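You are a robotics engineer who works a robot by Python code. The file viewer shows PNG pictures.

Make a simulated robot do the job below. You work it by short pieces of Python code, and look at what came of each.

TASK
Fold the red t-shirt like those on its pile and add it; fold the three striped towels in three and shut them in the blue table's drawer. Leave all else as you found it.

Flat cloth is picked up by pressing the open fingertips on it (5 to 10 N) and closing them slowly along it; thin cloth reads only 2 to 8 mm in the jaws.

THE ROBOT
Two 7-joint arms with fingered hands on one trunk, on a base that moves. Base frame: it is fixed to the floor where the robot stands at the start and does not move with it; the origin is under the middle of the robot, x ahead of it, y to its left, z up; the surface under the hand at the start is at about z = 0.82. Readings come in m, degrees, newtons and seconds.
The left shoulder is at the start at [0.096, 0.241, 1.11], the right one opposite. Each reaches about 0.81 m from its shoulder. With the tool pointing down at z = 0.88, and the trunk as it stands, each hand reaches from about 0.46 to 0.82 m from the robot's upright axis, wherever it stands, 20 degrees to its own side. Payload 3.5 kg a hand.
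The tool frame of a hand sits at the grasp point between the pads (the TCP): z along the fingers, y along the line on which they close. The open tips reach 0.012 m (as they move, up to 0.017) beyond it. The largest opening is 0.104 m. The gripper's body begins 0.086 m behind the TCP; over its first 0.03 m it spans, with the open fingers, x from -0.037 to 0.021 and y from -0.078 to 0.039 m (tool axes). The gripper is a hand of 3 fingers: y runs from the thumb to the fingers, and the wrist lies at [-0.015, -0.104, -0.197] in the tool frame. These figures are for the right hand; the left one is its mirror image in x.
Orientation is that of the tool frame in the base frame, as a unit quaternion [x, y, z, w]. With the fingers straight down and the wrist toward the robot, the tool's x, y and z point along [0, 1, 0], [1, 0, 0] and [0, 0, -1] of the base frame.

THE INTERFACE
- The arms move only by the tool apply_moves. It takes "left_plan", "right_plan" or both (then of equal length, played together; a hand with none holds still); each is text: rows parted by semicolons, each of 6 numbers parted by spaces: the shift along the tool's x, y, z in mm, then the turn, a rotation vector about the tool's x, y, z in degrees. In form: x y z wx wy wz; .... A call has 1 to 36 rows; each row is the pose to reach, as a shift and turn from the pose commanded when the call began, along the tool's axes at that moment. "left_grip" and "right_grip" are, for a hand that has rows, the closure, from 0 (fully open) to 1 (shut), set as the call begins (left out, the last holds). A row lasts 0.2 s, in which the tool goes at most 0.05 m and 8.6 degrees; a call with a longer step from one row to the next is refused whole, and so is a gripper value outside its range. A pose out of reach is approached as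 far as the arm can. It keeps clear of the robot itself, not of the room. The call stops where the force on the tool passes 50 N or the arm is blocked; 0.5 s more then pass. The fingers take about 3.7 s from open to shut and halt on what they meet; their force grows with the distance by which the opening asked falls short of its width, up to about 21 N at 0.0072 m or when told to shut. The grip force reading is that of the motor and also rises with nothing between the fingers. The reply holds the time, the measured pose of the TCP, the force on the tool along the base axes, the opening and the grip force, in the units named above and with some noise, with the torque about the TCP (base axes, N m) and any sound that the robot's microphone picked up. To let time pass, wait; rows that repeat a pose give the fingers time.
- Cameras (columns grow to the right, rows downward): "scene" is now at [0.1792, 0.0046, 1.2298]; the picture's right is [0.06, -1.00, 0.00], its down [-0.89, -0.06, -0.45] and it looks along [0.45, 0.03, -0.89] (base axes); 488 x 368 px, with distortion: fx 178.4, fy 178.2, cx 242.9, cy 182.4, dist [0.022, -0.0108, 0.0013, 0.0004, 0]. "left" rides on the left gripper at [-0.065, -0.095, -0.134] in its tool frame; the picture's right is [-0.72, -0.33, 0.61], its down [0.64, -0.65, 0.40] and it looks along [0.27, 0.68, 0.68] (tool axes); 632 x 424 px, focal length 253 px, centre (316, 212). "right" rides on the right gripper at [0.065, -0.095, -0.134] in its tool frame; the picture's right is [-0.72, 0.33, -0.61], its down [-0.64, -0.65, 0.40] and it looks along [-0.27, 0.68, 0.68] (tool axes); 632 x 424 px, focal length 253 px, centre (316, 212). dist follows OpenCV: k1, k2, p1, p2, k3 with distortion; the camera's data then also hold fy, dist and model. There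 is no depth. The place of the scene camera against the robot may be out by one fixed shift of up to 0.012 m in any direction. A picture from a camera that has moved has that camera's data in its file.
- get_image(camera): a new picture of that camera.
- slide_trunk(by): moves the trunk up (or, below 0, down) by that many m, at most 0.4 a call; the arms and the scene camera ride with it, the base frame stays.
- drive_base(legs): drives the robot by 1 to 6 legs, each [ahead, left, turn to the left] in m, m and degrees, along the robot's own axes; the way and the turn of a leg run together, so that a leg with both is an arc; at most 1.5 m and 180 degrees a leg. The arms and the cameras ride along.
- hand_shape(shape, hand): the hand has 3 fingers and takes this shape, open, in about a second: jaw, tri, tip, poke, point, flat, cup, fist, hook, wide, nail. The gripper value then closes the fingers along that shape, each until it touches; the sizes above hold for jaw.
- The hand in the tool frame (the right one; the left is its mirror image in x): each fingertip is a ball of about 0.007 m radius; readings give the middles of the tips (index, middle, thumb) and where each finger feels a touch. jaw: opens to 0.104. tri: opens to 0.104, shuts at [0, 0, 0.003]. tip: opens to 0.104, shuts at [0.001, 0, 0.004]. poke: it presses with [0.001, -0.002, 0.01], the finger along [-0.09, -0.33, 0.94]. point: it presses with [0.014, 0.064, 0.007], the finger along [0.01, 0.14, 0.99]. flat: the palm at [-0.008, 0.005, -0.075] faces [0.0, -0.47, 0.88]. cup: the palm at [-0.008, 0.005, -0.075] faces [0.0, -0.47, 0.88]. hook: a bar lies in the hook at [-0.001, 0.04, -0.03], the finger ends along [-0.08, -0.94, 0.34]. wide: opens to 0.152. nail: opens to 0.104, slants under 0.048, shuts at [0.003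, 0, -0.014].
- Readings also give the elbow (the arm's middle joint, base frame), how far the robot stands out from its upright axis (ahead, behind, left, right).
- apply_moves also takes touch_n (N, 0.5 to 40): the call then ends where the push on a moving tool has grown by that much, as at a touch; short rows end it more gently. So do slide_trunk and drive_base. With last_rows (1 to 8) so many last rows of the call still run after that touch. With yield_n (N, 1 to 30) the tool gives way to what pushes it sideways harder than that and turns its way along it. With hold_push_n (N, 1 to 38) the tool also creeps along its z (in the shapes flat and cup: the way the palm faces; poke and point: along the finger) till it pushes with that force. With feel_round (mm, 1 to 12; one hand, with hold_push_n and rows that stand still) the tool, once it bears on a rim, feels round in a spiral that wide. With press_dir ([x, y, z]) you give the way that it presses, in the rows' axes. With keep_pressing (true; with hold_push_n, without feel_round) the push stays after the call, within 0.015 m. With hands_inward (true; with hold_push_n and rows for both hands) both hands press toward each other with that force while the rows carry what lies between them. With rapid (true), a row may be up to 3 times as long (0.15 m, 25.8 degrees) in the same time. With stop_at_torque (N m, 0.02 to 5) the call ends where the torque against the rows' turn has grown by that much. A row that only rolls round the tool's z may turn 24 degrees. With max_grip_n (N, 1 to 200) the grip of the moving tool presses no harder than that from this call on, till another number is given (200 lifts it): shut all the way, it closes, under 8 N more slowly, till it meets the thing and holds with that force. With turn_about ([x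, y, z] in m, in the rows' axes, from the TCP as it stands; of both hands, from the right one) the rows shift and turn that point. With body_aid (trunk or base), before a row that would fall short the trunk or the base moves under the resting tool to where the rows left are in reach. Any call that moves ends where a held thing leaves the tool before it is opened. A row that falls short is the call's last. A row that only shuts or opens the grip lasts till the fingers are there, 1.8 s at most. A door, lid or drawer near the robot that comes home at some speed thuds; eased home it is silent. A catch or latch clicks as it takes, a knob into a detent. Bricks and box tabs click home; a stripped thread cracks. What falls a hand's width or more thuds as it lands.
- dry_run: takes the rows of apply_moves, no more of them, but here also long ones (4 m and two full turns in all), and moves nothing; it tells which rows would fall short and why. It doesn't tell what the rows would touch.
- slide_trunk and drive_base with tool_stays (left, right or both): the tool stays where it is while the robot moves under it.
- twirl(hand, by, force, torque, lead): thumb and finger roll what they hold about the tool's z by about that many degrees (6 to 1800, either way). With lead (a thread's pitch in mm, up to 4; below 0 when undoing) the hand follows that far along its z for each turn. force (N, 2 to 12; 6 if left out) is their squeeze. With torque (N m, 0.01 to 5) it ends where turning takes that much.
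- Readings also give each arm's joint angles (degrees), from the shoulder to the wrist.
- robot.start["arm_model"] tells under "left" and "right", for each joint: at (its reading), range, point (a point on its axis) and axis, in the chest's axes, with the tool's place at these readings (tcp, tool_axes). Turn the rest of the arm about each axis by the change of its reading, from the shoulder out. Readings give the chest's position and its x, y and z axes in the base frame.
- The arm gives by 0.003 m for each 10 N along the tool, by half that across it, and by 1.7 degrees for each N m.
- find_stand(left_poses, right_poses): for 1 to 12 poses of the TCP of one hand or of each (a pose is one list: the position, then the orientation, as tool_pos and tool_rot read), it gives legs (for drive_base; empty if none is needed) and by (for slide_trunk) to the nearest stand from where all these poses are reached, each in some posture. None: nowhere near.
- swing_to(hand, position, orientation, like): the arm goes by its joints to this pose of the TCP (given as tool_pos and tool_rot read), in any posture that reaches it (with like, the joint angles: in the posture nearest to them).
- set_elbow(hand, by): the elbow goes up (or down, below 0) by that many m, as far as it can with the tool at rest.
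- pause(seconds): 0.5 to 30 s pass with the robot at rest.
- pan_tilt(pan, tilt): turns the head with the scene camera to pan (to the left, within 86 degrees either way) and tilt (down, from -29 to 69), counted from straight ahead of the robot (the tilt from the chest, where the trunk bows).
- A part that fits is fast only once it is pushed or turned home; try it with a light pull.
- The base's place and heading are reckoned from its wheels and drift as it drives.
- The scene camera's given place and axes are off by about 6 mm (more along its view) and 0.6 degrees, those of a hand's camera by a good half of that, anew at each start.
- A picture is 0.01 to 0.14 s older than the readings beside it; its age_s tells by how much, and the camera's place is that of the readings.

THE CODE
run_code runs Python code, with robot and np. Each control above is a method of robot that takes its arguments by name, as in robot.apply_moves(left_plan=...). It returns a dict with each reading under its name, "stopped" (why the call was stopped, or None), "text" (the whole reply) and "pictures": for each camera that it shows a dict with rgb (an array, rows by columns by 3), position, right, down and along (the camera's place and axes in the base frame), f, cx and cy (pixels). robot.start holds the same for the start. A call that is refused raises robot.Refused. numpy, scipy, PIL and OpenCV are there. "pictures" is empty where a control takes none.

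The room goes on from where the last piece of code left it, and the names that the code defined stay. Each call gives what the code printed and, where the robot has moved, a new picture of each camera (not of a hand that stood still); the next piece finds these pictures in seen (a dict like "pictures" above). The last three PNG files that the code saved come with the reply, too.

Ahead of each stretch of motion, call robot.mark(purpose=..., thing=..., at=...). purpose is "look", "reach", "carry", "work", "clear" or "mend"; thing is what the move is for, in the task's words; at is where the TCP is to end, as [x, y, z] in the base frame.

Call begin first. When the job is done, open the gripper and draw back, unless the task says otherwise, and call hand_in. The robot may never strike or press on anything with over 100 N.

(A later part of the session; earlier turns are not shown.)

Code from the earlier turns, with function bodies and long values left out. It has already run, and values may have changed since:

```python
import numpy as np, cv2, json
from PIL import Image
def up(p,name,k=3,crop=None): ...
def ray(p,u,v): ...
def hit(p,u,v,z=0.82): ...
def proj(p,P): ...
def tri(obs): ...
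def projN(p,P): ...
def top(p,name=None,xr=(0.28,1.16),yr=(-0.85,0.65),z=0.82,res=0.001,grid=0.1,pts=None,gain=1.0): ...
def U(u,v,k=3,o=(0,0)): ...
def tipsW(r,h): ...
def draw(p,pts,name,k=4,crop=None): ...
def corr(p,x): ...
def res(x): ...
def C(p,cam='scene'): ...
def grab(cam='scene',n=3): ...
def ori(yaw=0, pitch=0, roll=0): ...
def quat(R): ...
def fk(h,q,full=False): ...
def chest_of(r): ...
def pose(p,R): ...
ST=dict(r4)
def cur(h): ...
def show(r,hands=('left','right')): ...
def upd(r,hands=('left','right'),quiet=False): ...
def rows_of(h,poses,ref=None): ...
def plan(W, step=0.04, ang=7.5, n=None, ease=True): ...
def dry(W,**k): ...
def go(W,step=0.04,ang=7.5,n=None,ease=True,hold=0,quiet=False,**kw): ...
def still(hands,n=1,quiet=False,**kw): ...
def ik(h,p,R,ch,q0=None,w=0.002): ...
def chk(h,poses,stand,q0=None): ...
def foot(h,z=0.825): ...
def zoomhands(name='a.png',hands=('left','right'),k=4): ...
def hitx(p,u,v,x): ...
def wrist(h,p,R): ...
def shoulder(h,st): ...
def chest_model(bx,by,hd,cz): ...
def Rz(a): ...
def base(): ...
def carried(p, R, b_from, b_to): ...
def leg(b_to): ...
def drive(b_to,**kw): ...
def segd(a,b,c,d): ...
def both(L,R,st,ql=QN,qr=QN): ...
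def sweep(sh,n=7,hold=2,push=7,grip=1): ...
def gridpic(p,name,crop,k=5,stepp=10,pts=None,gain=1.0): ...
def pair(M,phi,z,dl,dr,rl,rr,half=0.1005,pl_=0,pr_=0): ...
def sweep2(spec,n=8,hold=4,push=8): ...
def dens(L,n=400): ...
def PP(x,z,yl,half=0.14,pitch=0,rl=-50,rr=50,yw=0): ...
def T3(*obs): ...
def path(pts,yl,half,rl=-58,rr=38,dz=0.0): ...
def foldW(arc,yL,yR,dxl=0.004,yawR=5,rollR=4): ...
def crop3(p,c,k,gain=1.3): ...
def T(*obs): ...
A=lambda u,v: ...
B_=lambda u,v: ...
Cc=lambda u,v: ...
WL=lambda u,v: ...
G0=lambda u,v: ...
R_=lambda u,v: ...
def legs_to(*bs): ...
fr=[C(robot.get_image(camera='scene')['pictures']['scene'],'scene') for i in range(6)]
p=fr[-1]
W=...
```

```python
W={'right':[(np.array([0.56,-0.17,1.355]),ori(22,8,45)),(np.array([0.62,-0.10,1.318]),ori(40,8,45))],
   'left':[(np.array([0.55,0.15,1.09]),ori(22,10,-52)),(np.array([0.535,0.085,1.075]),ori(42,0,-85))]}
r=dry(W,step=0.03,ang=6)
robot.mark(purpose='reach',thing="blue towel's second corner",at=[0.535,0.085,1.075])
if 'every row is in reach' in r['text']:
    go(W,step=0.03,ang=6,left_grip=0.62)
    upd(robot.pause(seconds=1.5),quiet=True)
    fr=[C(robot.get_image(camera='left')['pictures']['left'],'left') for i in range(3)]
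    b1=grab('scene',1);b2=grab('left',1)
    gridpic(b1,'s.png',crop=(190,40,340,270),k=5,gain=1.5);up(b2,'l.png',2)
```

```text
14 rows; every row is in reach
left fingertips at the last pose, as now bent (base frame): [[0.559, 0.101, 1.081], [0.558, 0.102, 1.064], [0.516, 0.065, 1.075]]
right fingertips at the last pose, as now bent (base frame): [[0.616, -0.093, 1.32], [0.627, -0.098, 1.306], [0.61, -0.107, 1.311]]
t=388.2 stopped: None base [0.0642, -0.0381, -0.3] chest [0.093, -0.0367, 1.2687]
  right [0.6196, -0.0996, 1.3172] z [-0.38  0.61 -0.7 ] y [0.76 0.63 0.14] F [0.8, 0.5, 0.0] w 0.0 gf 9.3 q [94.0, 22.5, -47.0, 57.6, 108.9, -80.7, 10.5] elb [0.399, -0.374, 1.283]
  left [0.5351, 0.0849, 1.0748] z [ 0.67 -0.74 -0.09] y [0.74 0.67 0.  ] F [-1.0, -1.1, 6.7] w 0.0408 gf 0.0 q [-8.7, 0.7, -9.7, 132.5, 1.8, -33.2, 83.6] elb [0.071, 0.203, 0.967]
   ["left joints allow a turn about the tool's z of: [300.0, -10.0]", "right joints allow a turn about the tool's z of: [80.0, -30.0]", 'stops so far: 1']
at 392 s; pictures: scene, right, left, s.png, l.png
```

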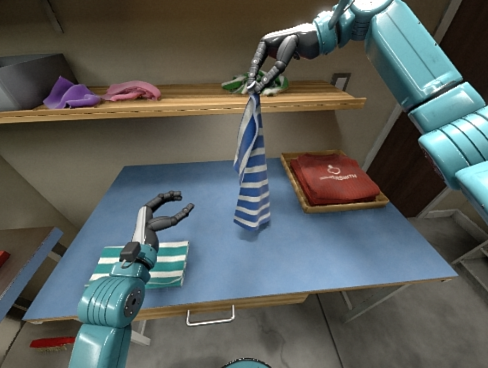

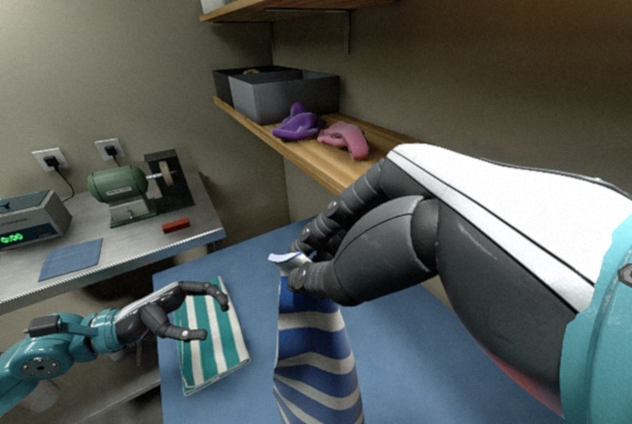

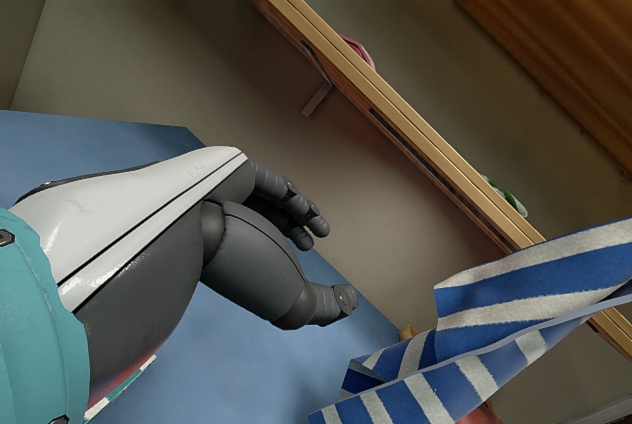

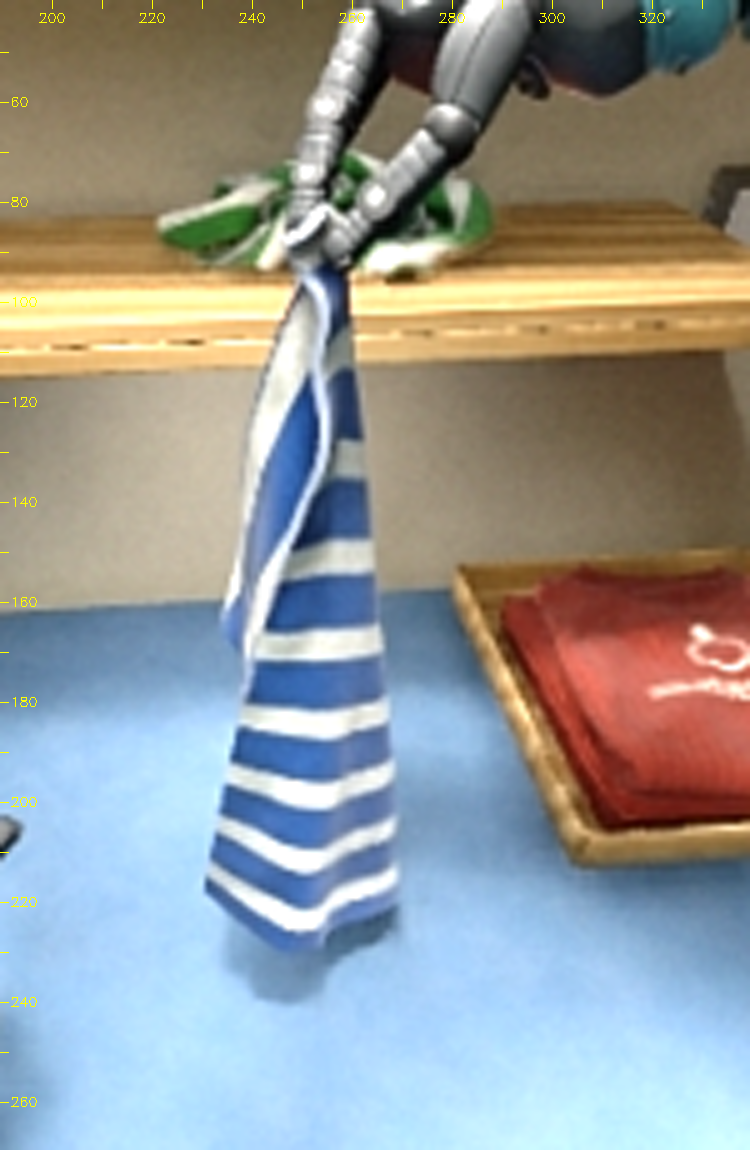

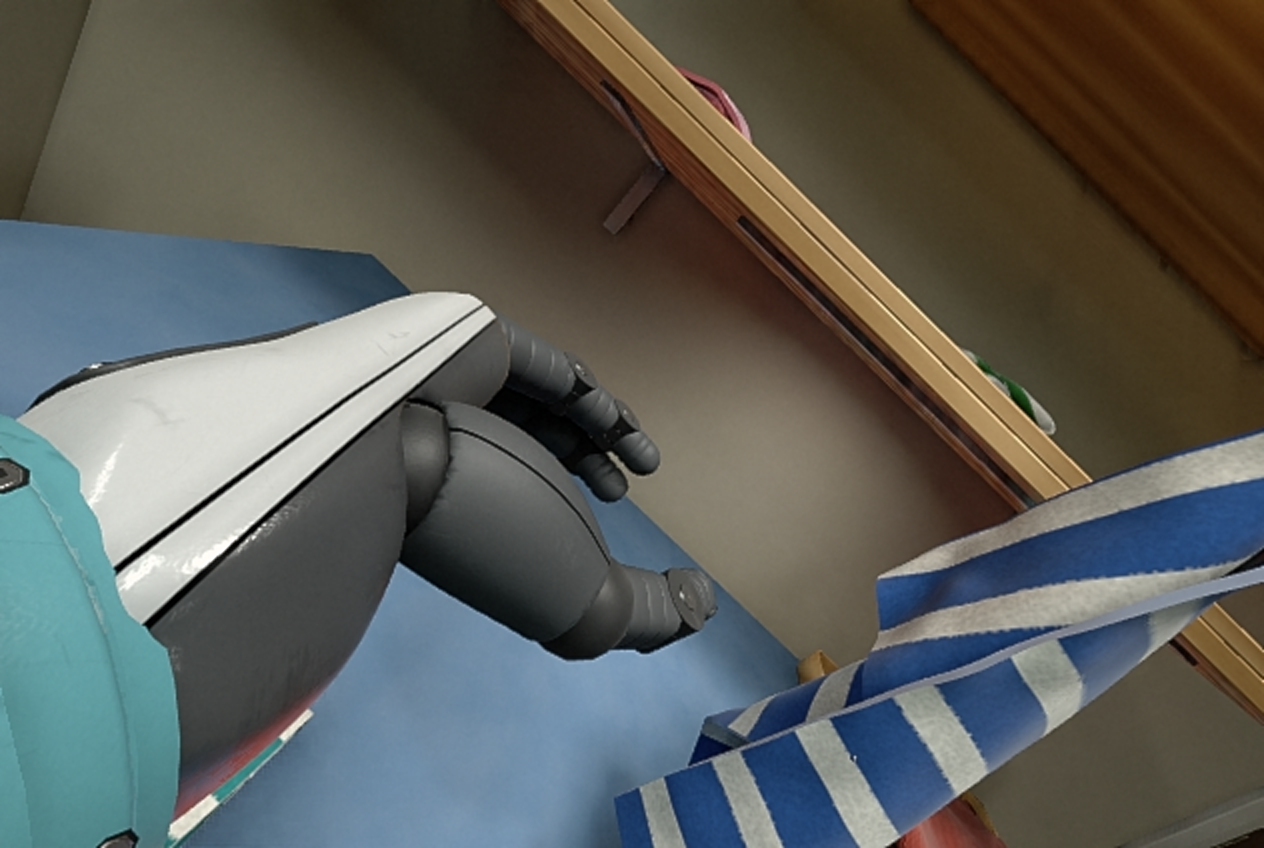

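```python
CLN=grab('right',2)
fr=[C(robot.get_image(camera='left')['pictures']['left'],'left') for i in range(6)]
Image.fromarray(cv2.resize(np.hstack([f['rgb'][250:360,400:500] for f in fr]),None,fx=3,fy=3,interpolation=cv2.INTER_CUBIC)).save('seq.png')
b1=grab('scene',3);b2=grab('left',2)
gridpic(b1,'s.png',crop=(220,125,270,190),k=14,gain=1.3);gridpic(b2,'l.png',crop=(400,220,560,360),k=7,gain=1.6)
```

```text
at 393 s; pictures: seq.png, s.png, l.png
```

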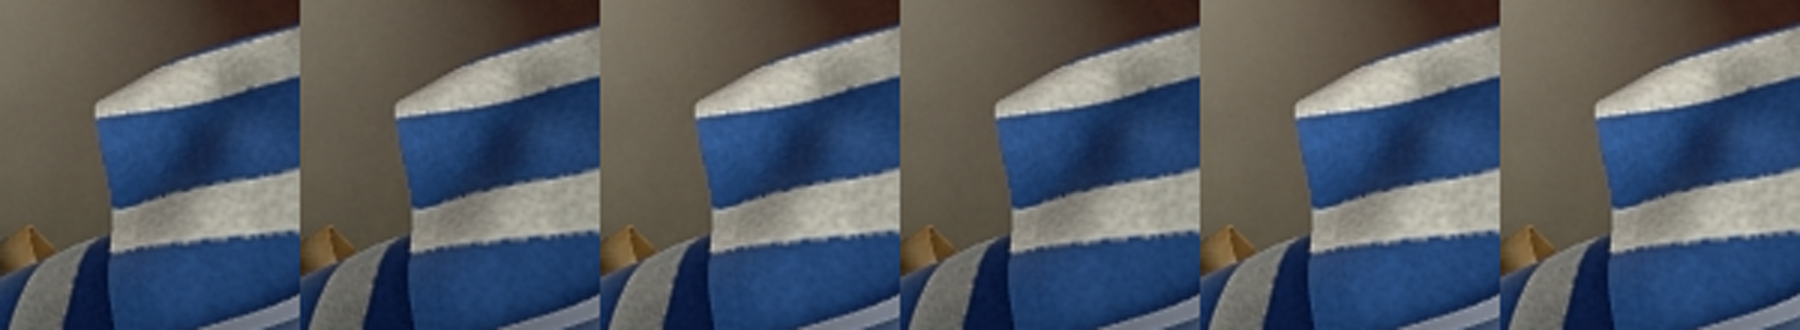

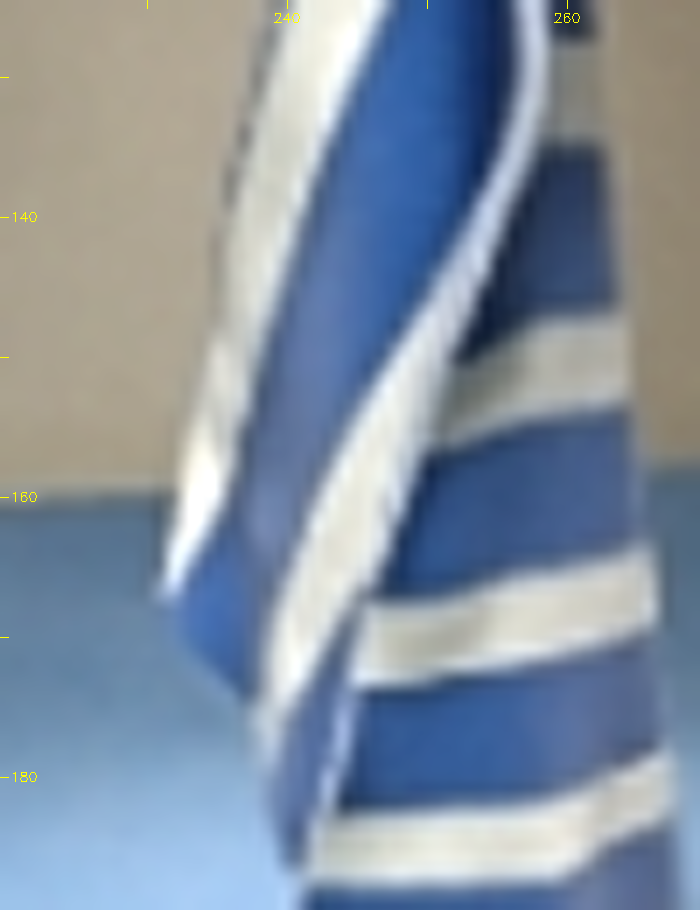

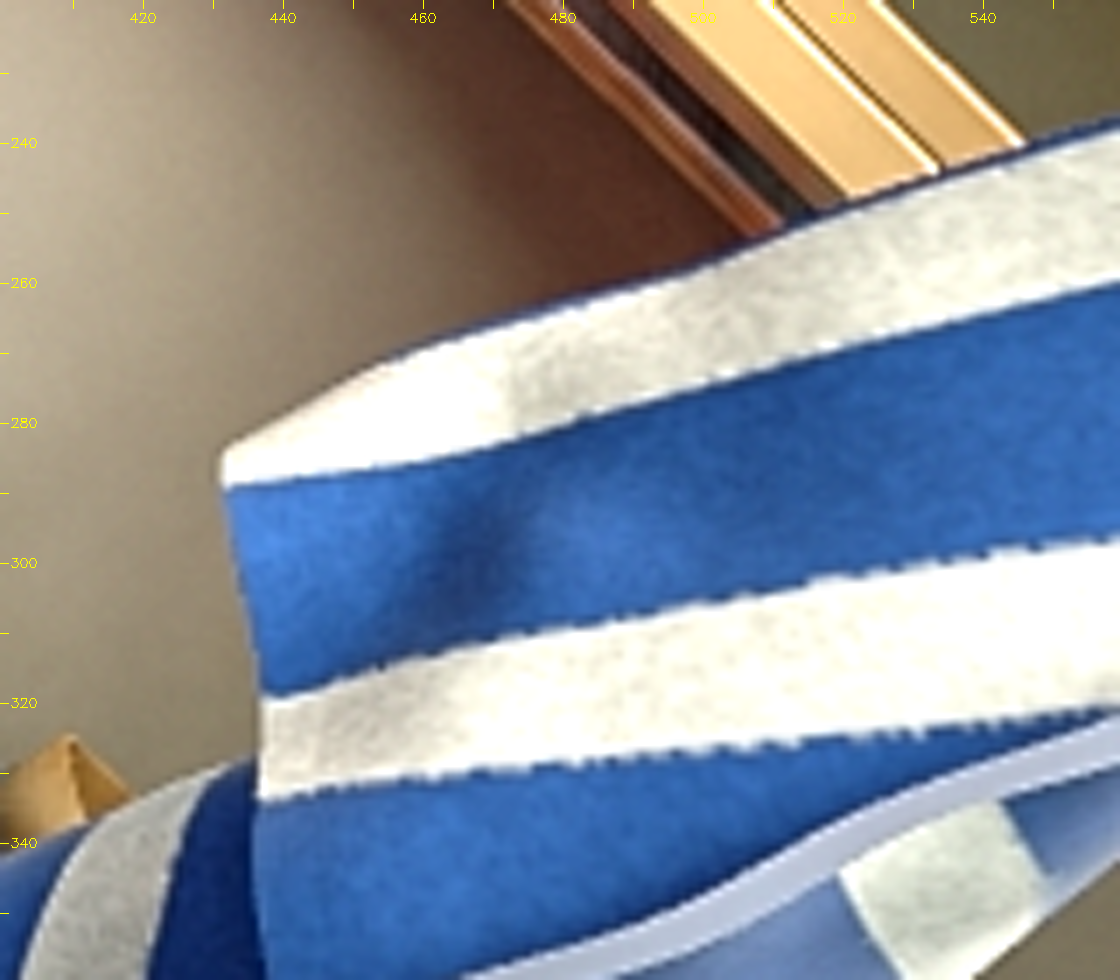

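```python
S_=lambda u,v:(b1,u,v,14,(220,125));L_=lambda u,v:(b2,u,v,7,(400,220))
for nm,a,b in [('w/b',(165,600),(225,488)),('b/w2',(250,705),(262,698)),('w2/b',(268,772),(260,800)),('long-edge stripe',(365,605),(840,872))]: print(nm,T(S_(*a),L_(*b)))
def match(pa,qs,ka,oa,pb,curve,kb,ob,rng=(0.3,0.7)):
    cv_=dens([U(u,v,kb,ob) for u,v in curve]);out=[]
    for q in qs:
        o,d=ray(pa,*U(*q,ka,oa));ts=np.arange(*rng,0.001)
        e=[np.min(np.linalg.norm(cv_-proj(pb,o+d*t),axis=1)) for t in ts];i=np.argmin(e);print('  ',q,np.round(o+d*ts[i],3),round(e[i],1));out.append(o+d*ts[i])
    return out
print('short edge');match(b1,[(262,20),(228,170),(210,300),(190,430),(175,520),(160,585)],14,(220,125),b2,[(1119,122),(900,185),(700,268),(500,322),(380,368),(222,455)],7,(400,220))
print('white/blue line');match(b1,[(370,40),(305,200),(262,350),(232,480),(195,560)],14,(220,125),b2,[(1119,280),(900,335),(700,388),(520,440),(400,468),(225,488)],7,(400,220))
print(b2['position'],b1['position'])
```

```text
w/b (array([ 0.654, -0.044,  1.084]), np.float64(0.8))
b/w2 (array([ 0.632, -0.061,  1.07 ]), np.float64(1.3))
w2/b (array([ 0.618, -0.064,  1.063]), np.float64(1.3))
long-edge stripe (array([ 0.59 , -0.084,  1.123]), np.float64(7.9))
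short edge
   (262, 20) [ 0.656 -0.068  1.215] 11.2
   (228, 170) [ 0.636 -0.06   1.196] 0.2
   (210, 300) [ 0.647 -0.056  1.163] 0.1
   (190, 430) [ 0.662 -0.051  1.123] 0.1
   (175, 520) [ 0.662 -0.047  1.1  ] 0.1
   (160, 585) [ 0.658 -0.043  1.086] 0.2
white/blue line
   (370, 40) [ 0.665 -0.089  1.207] 16.3
   (305, 200) [ 0.63  -0.074  1.192] 3.7
   (262, 350) [ 0.632 -0.065  1.16 ] 0.0
   (232, 480) [ 0.643 -0.059  1.123] 0.1
   (195, 560) [ 0.647 -0.051  1.1  ] 0.0
[0.382  0.1179 1.1506] [ 0.2162 -0.0393  1.4151]
at 393 s; pictures: none, as the robot has not moved
```

```python
st=(*base(),1.2687)
for (xr,yw,rl) in [(0.54,75,38),(0.52,85,30),(0.55,80,25)]:
    pR=np.array([xr,-0.12,1.32]);Cn=pR+Rz(yw-40)@[0.04,0.055,-0.22]
    print(xr,yw,rl);both((Cn,ori(-18,0,-70)),(pR,ori(yw,8,rl)),st,ST['left_joint angles'],ST['right_joint angles'])
W={'right':[(np.array([0.58,-0.11,1.338]),ori(60,8,39)),(np.array([0.54,-0.12,1.318]),ori(80,8,33))],
   'left':[(np.array([0.55,0.085,1.10]),ori(12,0,-78)),(np.array([0.57,0.06,1.135]),ori(-18,0,-70))]}
dry(W,step=0.02,ang=6)
```

```text
0.54 75 38
(np.float64(0.0642), np.float64(-0.0382), np.float64(-0.3), 1.2687) L 0.0 [ 31   7 -14 105  67 -71  37] [0.27 0.23 1.01] R 0.0 [  98   16  -44   50  119 -106  -11] [ 0.41 -0.35  1.3 ] gap 0.230
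0.52 85 30
(np.float64(0.0642), np.float64(-0.0382), np.float64(-0.3), 1.2687) L 0.0 [ 27  11 -16 113  66 -69  42] [0.25 0.25 1.  ] R 0.0 [  99   16  -44   55  119 -109  -17] [ 0.41 -0.35  1.3 ] gap 0.230
0.55 80 25
(np.float64(0.0642), np.float64(-0.0382), np.float64(-0.3), 1.2687) L 0.0 [ 31   7 -13 104  67 -71  37] [0.28 0.23 1.01] R 0.0 [ 101   16  -46   52  114 -105  -20] [ 0.41 -0.35  1.32] gap 0.230
12 rows; every row is in reach
left fingertips at the last pose, as now bent (base frame): [[0.594, 0.047, 1.14], [0.595, 0.052, 1.124], [0.542, 0.067, 1.135]]
right fingertips at the last pose, as now bent (base frame): [[0.533, -0.116, 1.319], [0.547, -0.116, 1.308], [0.539, -0.132, 1.312]]
at 393 s; pictures: scene
```

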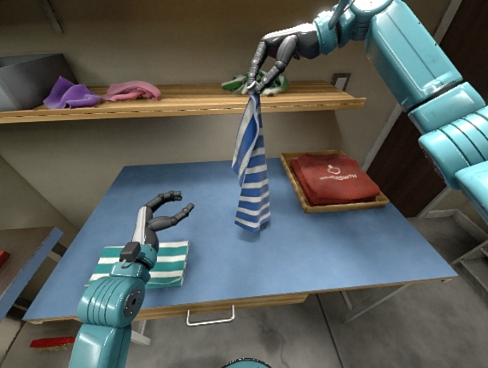

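```python
robot.mark(purpose='reach',thing="blue towel's second corner",at=[0.57,0.06,1.135])
go(W,step=0.02,ang=5,left_grip=0.52)
upd(robot.pause(seconds=1.5),quiet=True)
fr=[C(robot.get_image(camera='left')['pictures']['left'],'left') for i in range(4)]
b1=grab('scene',2);b2=grab('left',1)
gridpic(b1,'s.png',crop=(200,60,340,270),k=5,gain=1.4);up(b2,'l.png',2)
print([float(np.abs(f['rgb'].astype(float)-b2['rgb']).mean().round(2)) for f in fr])
```

```text
t=396.4 stopped: None base [0.0642, -0.0382, -0.3] chest [0.0931, -0.0367, 1.2688]
  right [0.5406, -0.1205, 1.3183] z [-0.52  0.21 -0.83] y [0.17 0.98 0.14] F [1.8, 0.2, -1.5] w 0.0 gf 9.8 q [100.0, 13.3, -44.2, 43.6, 115.8, -110.1, -19.9] elb [0.407, -0.329, 1.315]
  left [0.5702, 0.0612, 1.1349] z [-0.29 -0.89 -0.34] y [ 0.95 -0.31  0.  ] F [-1.4, -0.3, 6.9] w 0.0486 gf 0.1 q [46.6, 42.1, -33.8, 96.5, 106.0, -51.4, 29.7] elb [0.289, 0.393, 1.108]
   ["left joints allow a turn about the tool's z of: [100.0, -130.0]", "right joints allow a turn about the tool's z of: [130.0, -10.0]", 'stops so far: 1']
[10.5, 6.73, 14.09, 7.74]
at 399 s; pictures: scene, right, left, s.png, l.png
```

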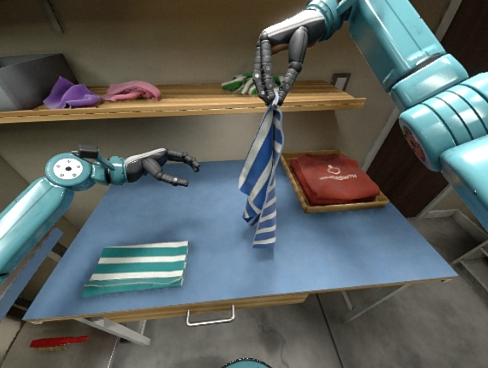

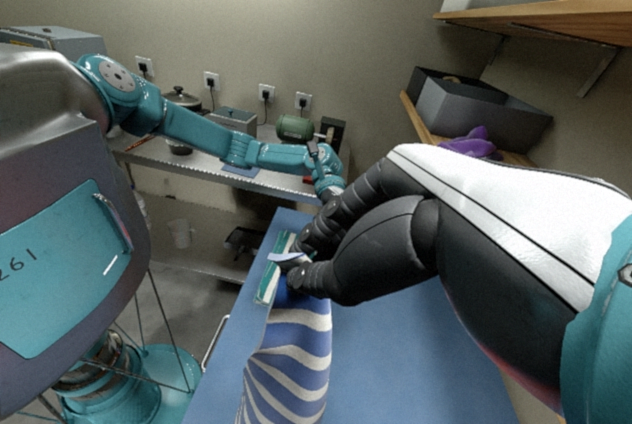

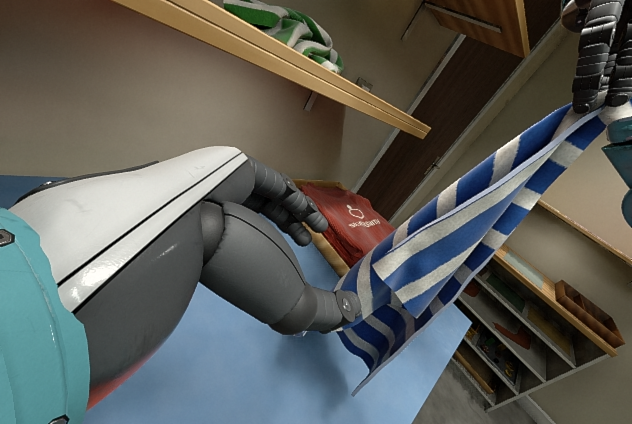

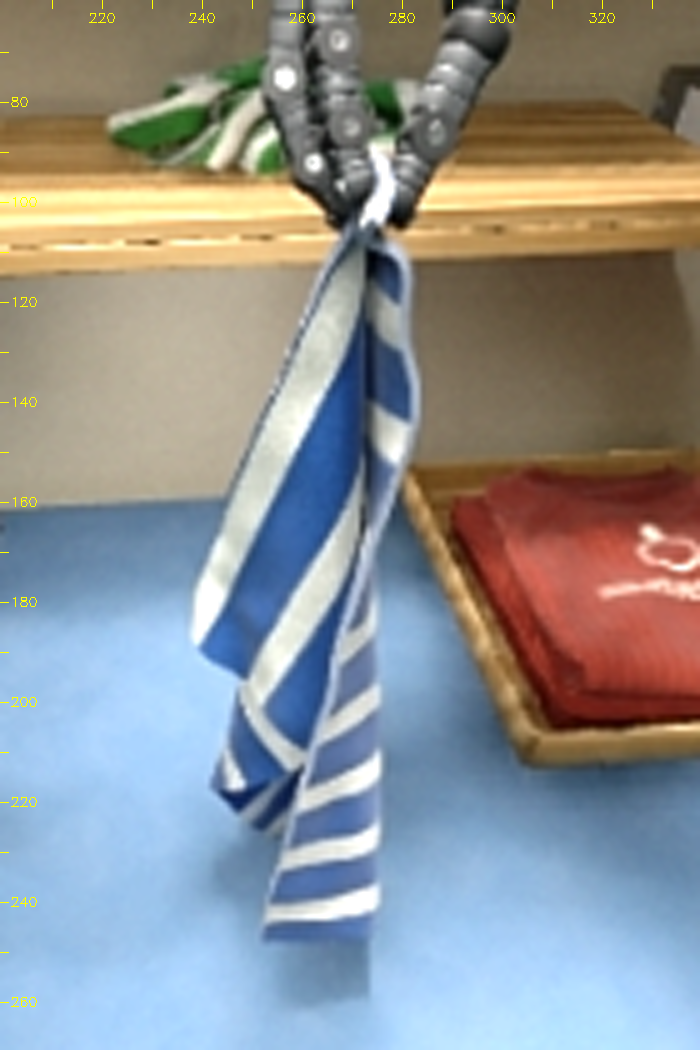

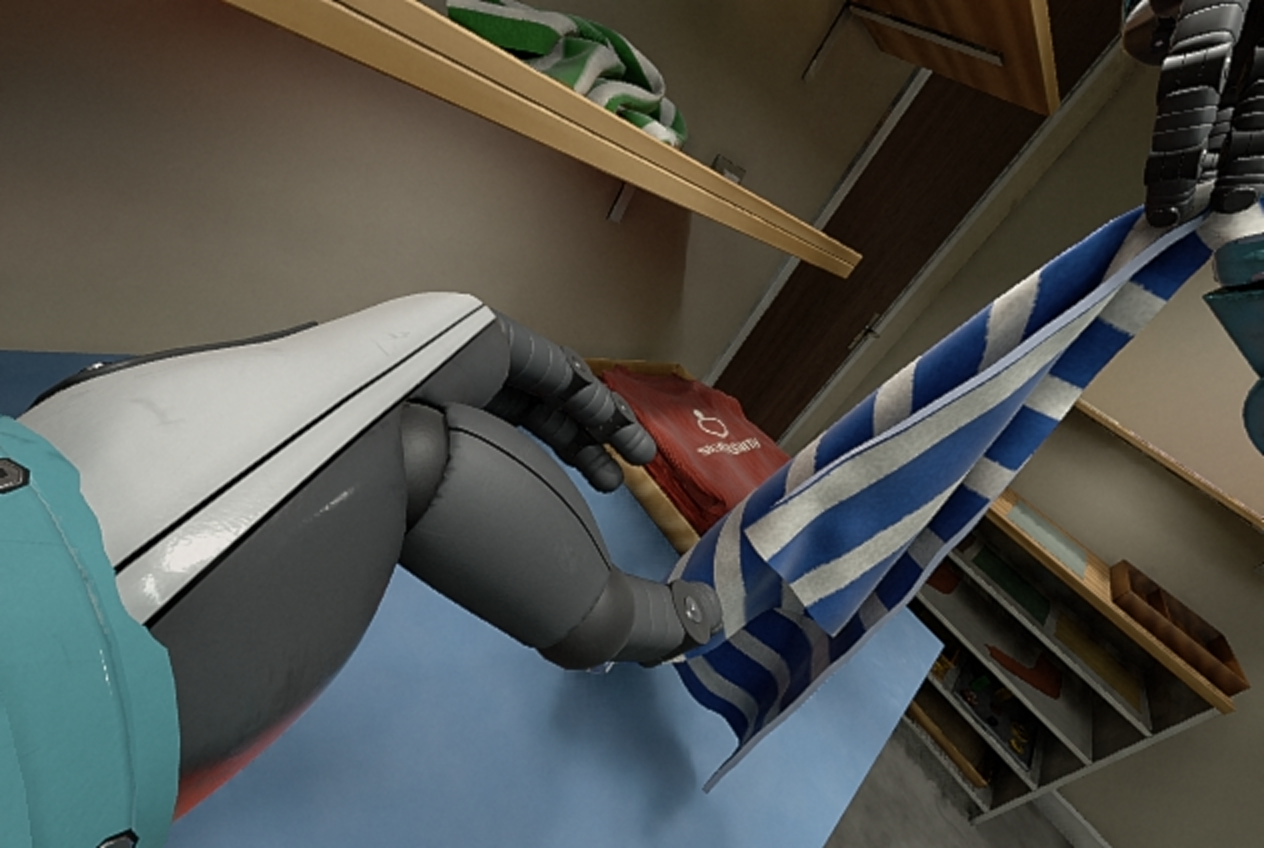

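```python
fr=[C(robot.get_image(camera='left')['pictures']['left'],'left') for i in range(6)]
Image.fromarray(cv2.resize(np.hstack([f['rgb'][230:330,350:450] for f in fr]),None,fx=3,fy=3,interpolation=cv2.INTER_CUBIC)).save('seq.png')
b1=grab('scene',3);b2=grab('left',2)
gridpic(b1,'s.png',crop=(225,150,285,215),k=14,gain=1.1);gridpic(b2,'l.png',crop=(340,190,480,330),k=7,gain=1.6)
```

```text
at 399 s; pictures: seq.png, s.png, l.png
```

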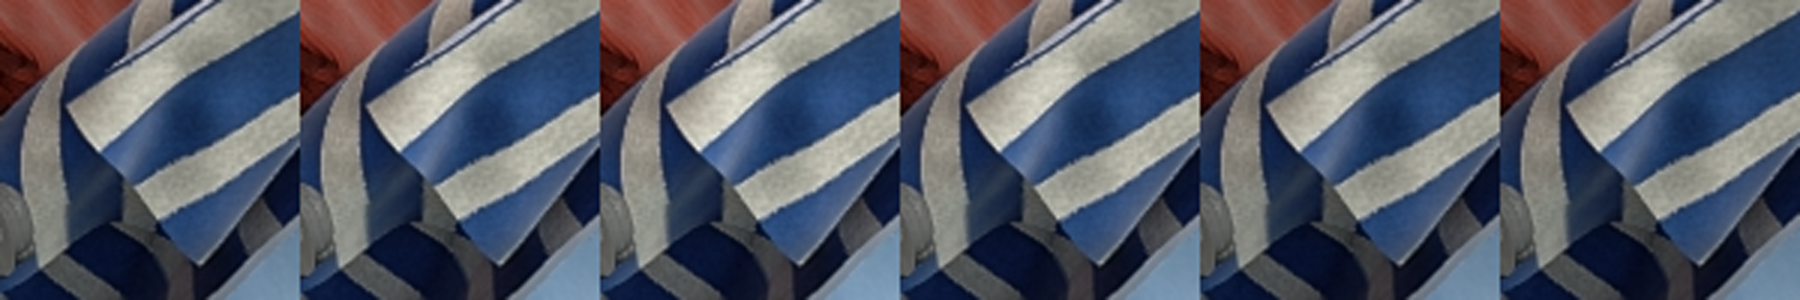

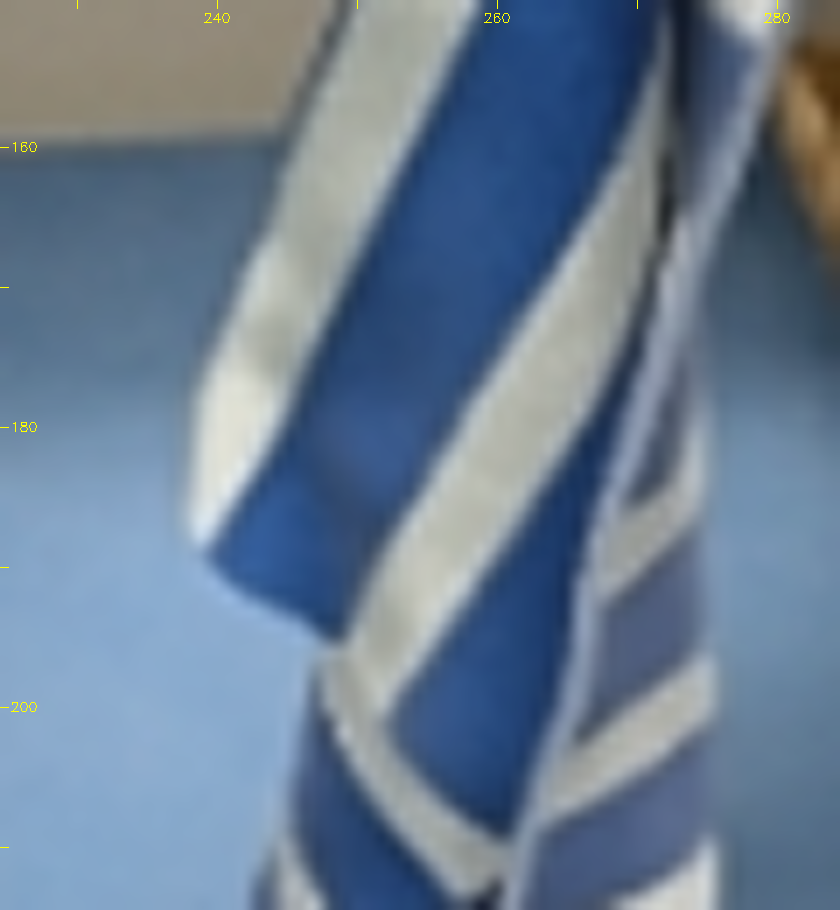

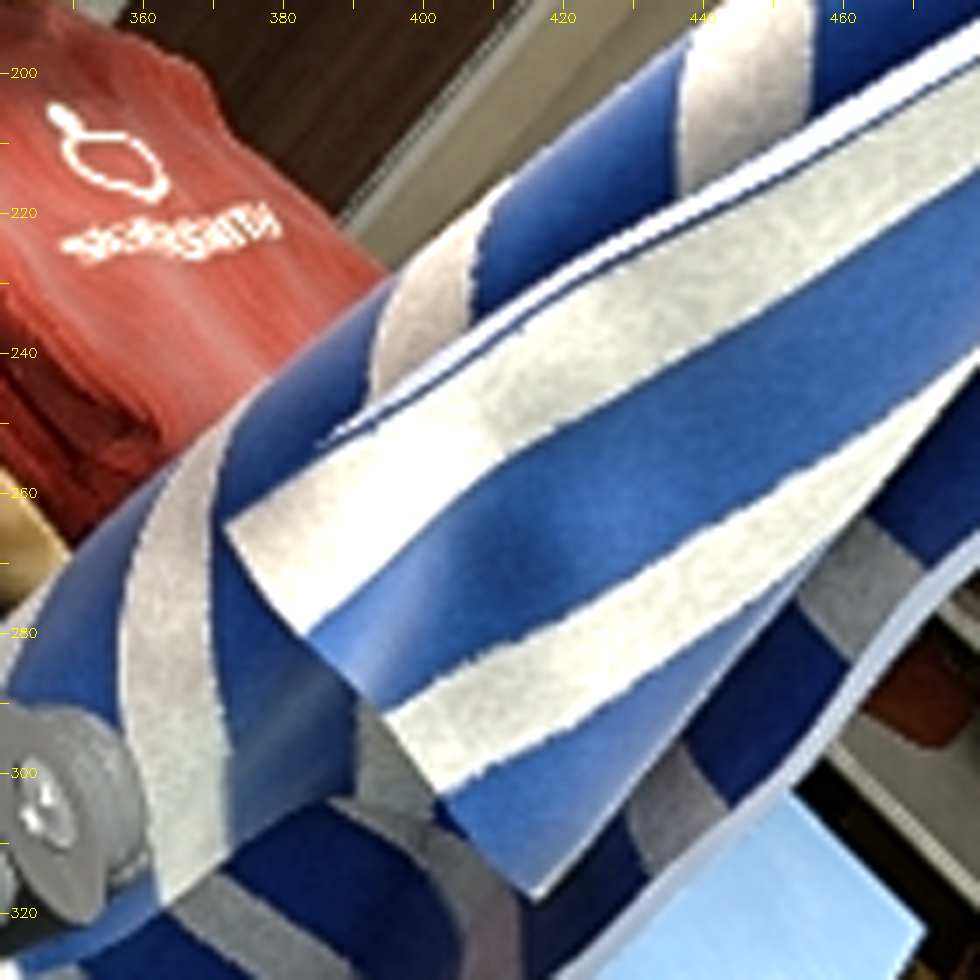

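```python
S_=lambda u,v:(b1,u,v,14,(225,150));L_=lambda u,v:(b2,u,v,7,(340,190))
for nm,a,b in [('corner?',(188,505),(225,525)),('w/b',(203,552),(303,636)),('b/w2',(343,645),(385,716)),('w2/b',(383,720),(440,797))]: print(nm,T(S_(*a),L_(*b)))
print('short edge');match(b1,[(290,130),(255,240),(215,335),(193,410),(188,470)],14,(225,150),b2,[(979,60),(800,155),(600,272),(480,345),(330,450),(225,525)],7,(340,190),(0.3,0.6))
print('white/blue line');match(b1,[(420,130),(365,245),(320,345),(285,425),(245,490)],14,(225,150),b2,[(979,165),(800,275),(600,405),(500,462),(400,555),(303,636)],7,(340,190),(0.3,0.6));
# corner from its ray and the 0.021 m border width
wb=T(S_(203,552),L_(303,636))[0];o,d=ray(b2,*U(225,525,7,(340,190)))
for t in np.arange(0.2,0.4,0.002):
    X=o+d*t
    if abs(np.linalg.norm(X-wb)-0.021)<0.0015: print(np.round(X,3),np.round((proj(b1,X)-[225,150]+.5)*14))
```

```text
corner? (array([ 0.574, -0.059,  1.086]), np.float64(3.1))
w/b (array([ 0.556, -0.06 ,  1.086]), np.float64(0.0))
b/w2 (array([ 0.542, -0.085,  1.072]), np.float64(0.1))
w2/b (array([ 0.528, -0.091,  1.066]), np.float64(0.1))
short edge
   (290, 130) [ 0.558 -0.076  1.18 ] 0.1
   (255, 240) [ 0.565 -0.071  1.152] 0.1
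   (215, 335) [ 0.569 -0.064  1.128] 0.2
   (193, 410) [ 0.573 -0.06   1.107] 0.1
   (188, 470) [ 0.576 -0.059  1.089] 0.2
white/blue line
   (420, 130) [ 0.543 -0.095  1.188] 0.3
   (365, 245) [ 0.548 -0.088  1.162] 0.3
   (320, 345) [ 0.553 -0.081  1.138] 0.1
   (285, 425) [ 0.556 -0.075  1.117] 0.2
   (245, 490) [ 0.556 -0.068  1.102] 0.1
[ 0.574 -0.05   1.095] [145. 459.]
[ 0.574 -0.052  1.094] [154. 461.]
[ 0.575 -0.053  1.093] [162. 463.]
[ 0.575 -0.055  1.092] [171. 465.]
[ 0.576 -0.057  1.091] [180. 467.]
[ 0.576 -0.058  1.089] [188. 469.]
[ 0.576 -0.06   1.088] [197. 471.]
[ 0.577 -0.062  1.087] [205. 473.]
[ 0.577 -0.063  1.086] [214. 475.]
[ 0.578 -0.065  1.085] [222. 477.]
at 399 s; pictures: none, as the robot has not moved
```

```python
Rg=ori(-30,0,-70);G=np.array([0.5605,-0.067,1.108])
robot.mark(purpose='reach',thing="blue towel's second corner",at=list(G))
W={'left':[(G-Rg[:,2]*0.05+Rg[:,1]*0.004,Rg),(G,Rg)]}
r=dry(W,step=0.02)
if 'every row is in reach' in r['text']:
    go(W,step=0.02,left_grip=0.6)
    zoomhands('z.png',('left',),4)
    gridpic(grab('scene',2),'s.png',crop=(200,140,300,220),k=8,gain=1.3)
```

```text
9 rows; every row is in reach
left fingertips at the last pose, as now bent (base frame): [[0.585, -0.088, 1.113], [0.588, -0.083, 1.097], [0.531, -0.054, 1.108]]
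t=401.3 stopped: None base [0.0642, -0.0382, -0.3] chest [0.093, -0.0367, 1.2689]
  left [0.5603, -0.0671, 1.1086] z [-0.47 -0.82 -0.34] y [ 0.87 -0.5   0.  ] F [-0.8, -0.3, 6.6] w 0.0402 gf 0.1 q [53.7, 23.8, -44.5, 85.1, 102.2, -52.8, 25.0] elb [0.342, 0.306, 1.096]
   ["left joints allow a turn about the tool's z of: [70.0, -120.0]", 'stops so far: 1']
at 401 s; pictures: scene, left, z.png, s.png
```

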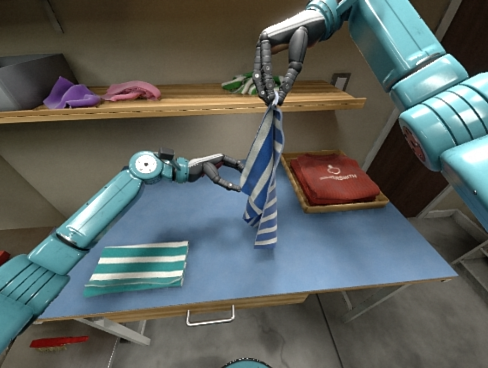

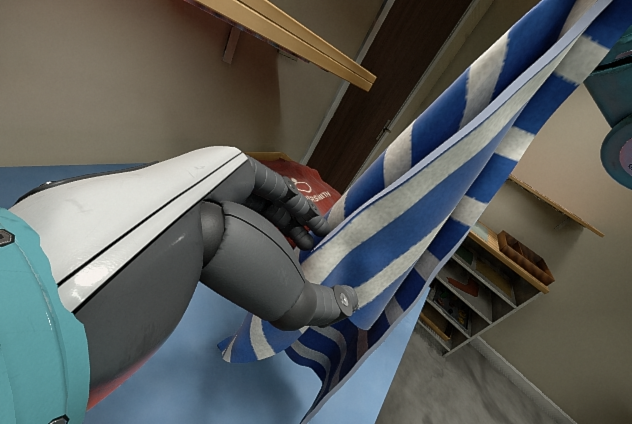

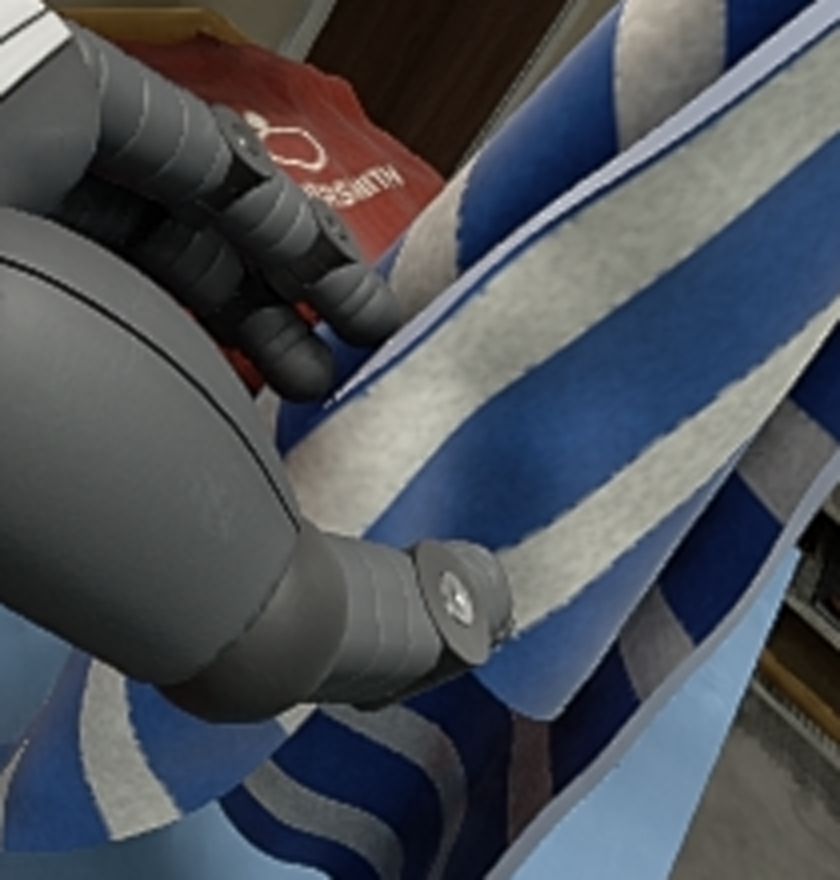

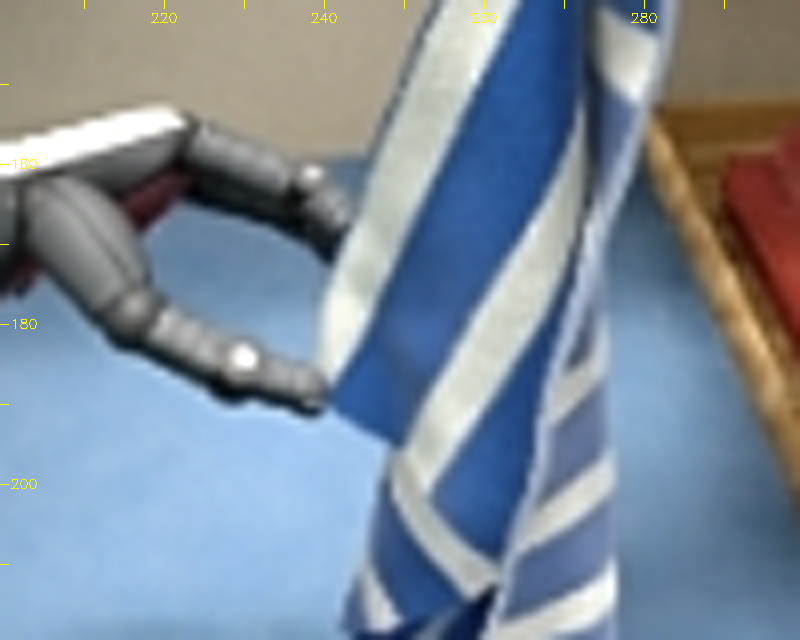

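```python
still(['left'],1,left_grip=1);print(ST['left_fingertips'])
yl=-0.055
robot.mark(purpose='work',thing='blue striped towel (spread it)',at=[0.58,yl+0.11,1.33])
W={'left':[(np.array([0.575,0.015,1.20]),ori(-15,5,-55)),(np.array([0.585,yl+0.112,1.335]),ori(0,10,-42))],
   'right':[(np.array([0.555,-0.135,1.335]),ori(72,8,36)),(np.array([0.575,yl-0.095,1.335]),ori(62,8,42))]}
r=dry(W,step=0.025)
if 'every row is in reach' in r['text'] and ST['left_fingertips'][2][1]<-0.004: go(W,step=0.025,ang=6,hold=2)
b1=grab('scene',1);gridpic(b1,'s.png',crop=(150,40,340,270),k=5,gain=1.3)
```

```text
t=403.6 stopped: None base [0.0642, -0.0381, -0.3] chest [0.093, -0.0367, 1.2689]
  left [0.5608, -0.0672, 1.1086] z [-0.47 -0.82 -0.34] y [ 0.87 -0.5   0.  ] F [-0.9, -0.5, 6.6] w 0.0 gf 21.1 q [53.8, 23.7, -44.5, 85.0, 102.2, -52.9, 24.9] elb [0.342, 0.306, 1.096]
   ['left_mean force: [-0.91, -0.3, 6.42]', 'right_mean force: [1.82, 0.47, -1.88]', "left joints allow a turn about the tool's z of: [70.0, -120.0]", 'stops so far: 1']
[[-0.0072, 0.0002, 0.0048], [0.0123, -0.0004, 0.0044], [0.0008, -0.0127, 0.004]]
12 rows; every row is in reach
left fingertips at the last pose, as now bent (base frame): [[0.587, 0.049, 1.337], [0.587, 0.063, 1.324], [0.574, 0.055, 1.33]]
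right fingertips at the last pose, as now bent (base frame): [[0.569, -0.144, 1.337], [0.581, -0.148, 1.324], [0.568, -0.16, 1.329]]
t=407.1 stopped: None base [0.0642, -0.0381, -0.3] chest [0.093, -0.0368, 1.2686]
  left [0.5841, 0.0554, 1.3352] z [ 0.13 -0.67 -0.73] y [0.98 0.   0.17] F [-0.2, -3.8, 3.0] w 0.0 gf 20.9 q [89.7, 40.2, -44.9, 107.5, 71.2, -75.9, 73.3] elb [0.359, 0.382, 1.266]
  right [0.575, -0.1485, 1.3361] z [-0.54  0.41 -0.73] y [0.47 0.87 0.14] F [1.1, 3.8, -0.5] w 0.0 gf 20.8 q [100.9, 17.3, -42.6, 38.2, 114.5, -105.2, -9.9] elb [0.402, -0.349, 1.319]
   ['left_mean force: [-0.16, -4.48, 3.09]', 'right_mean force: [1.28, 4.58, -0.65]', "left joints allow a turn about the tool's z of: [140.0, -120.0]", "right joints allow a turn about the tool's z of: [90.0, -10.0]", 'stops so far: 1']
at 408 s; pictures: scene, right, left, s.png
```

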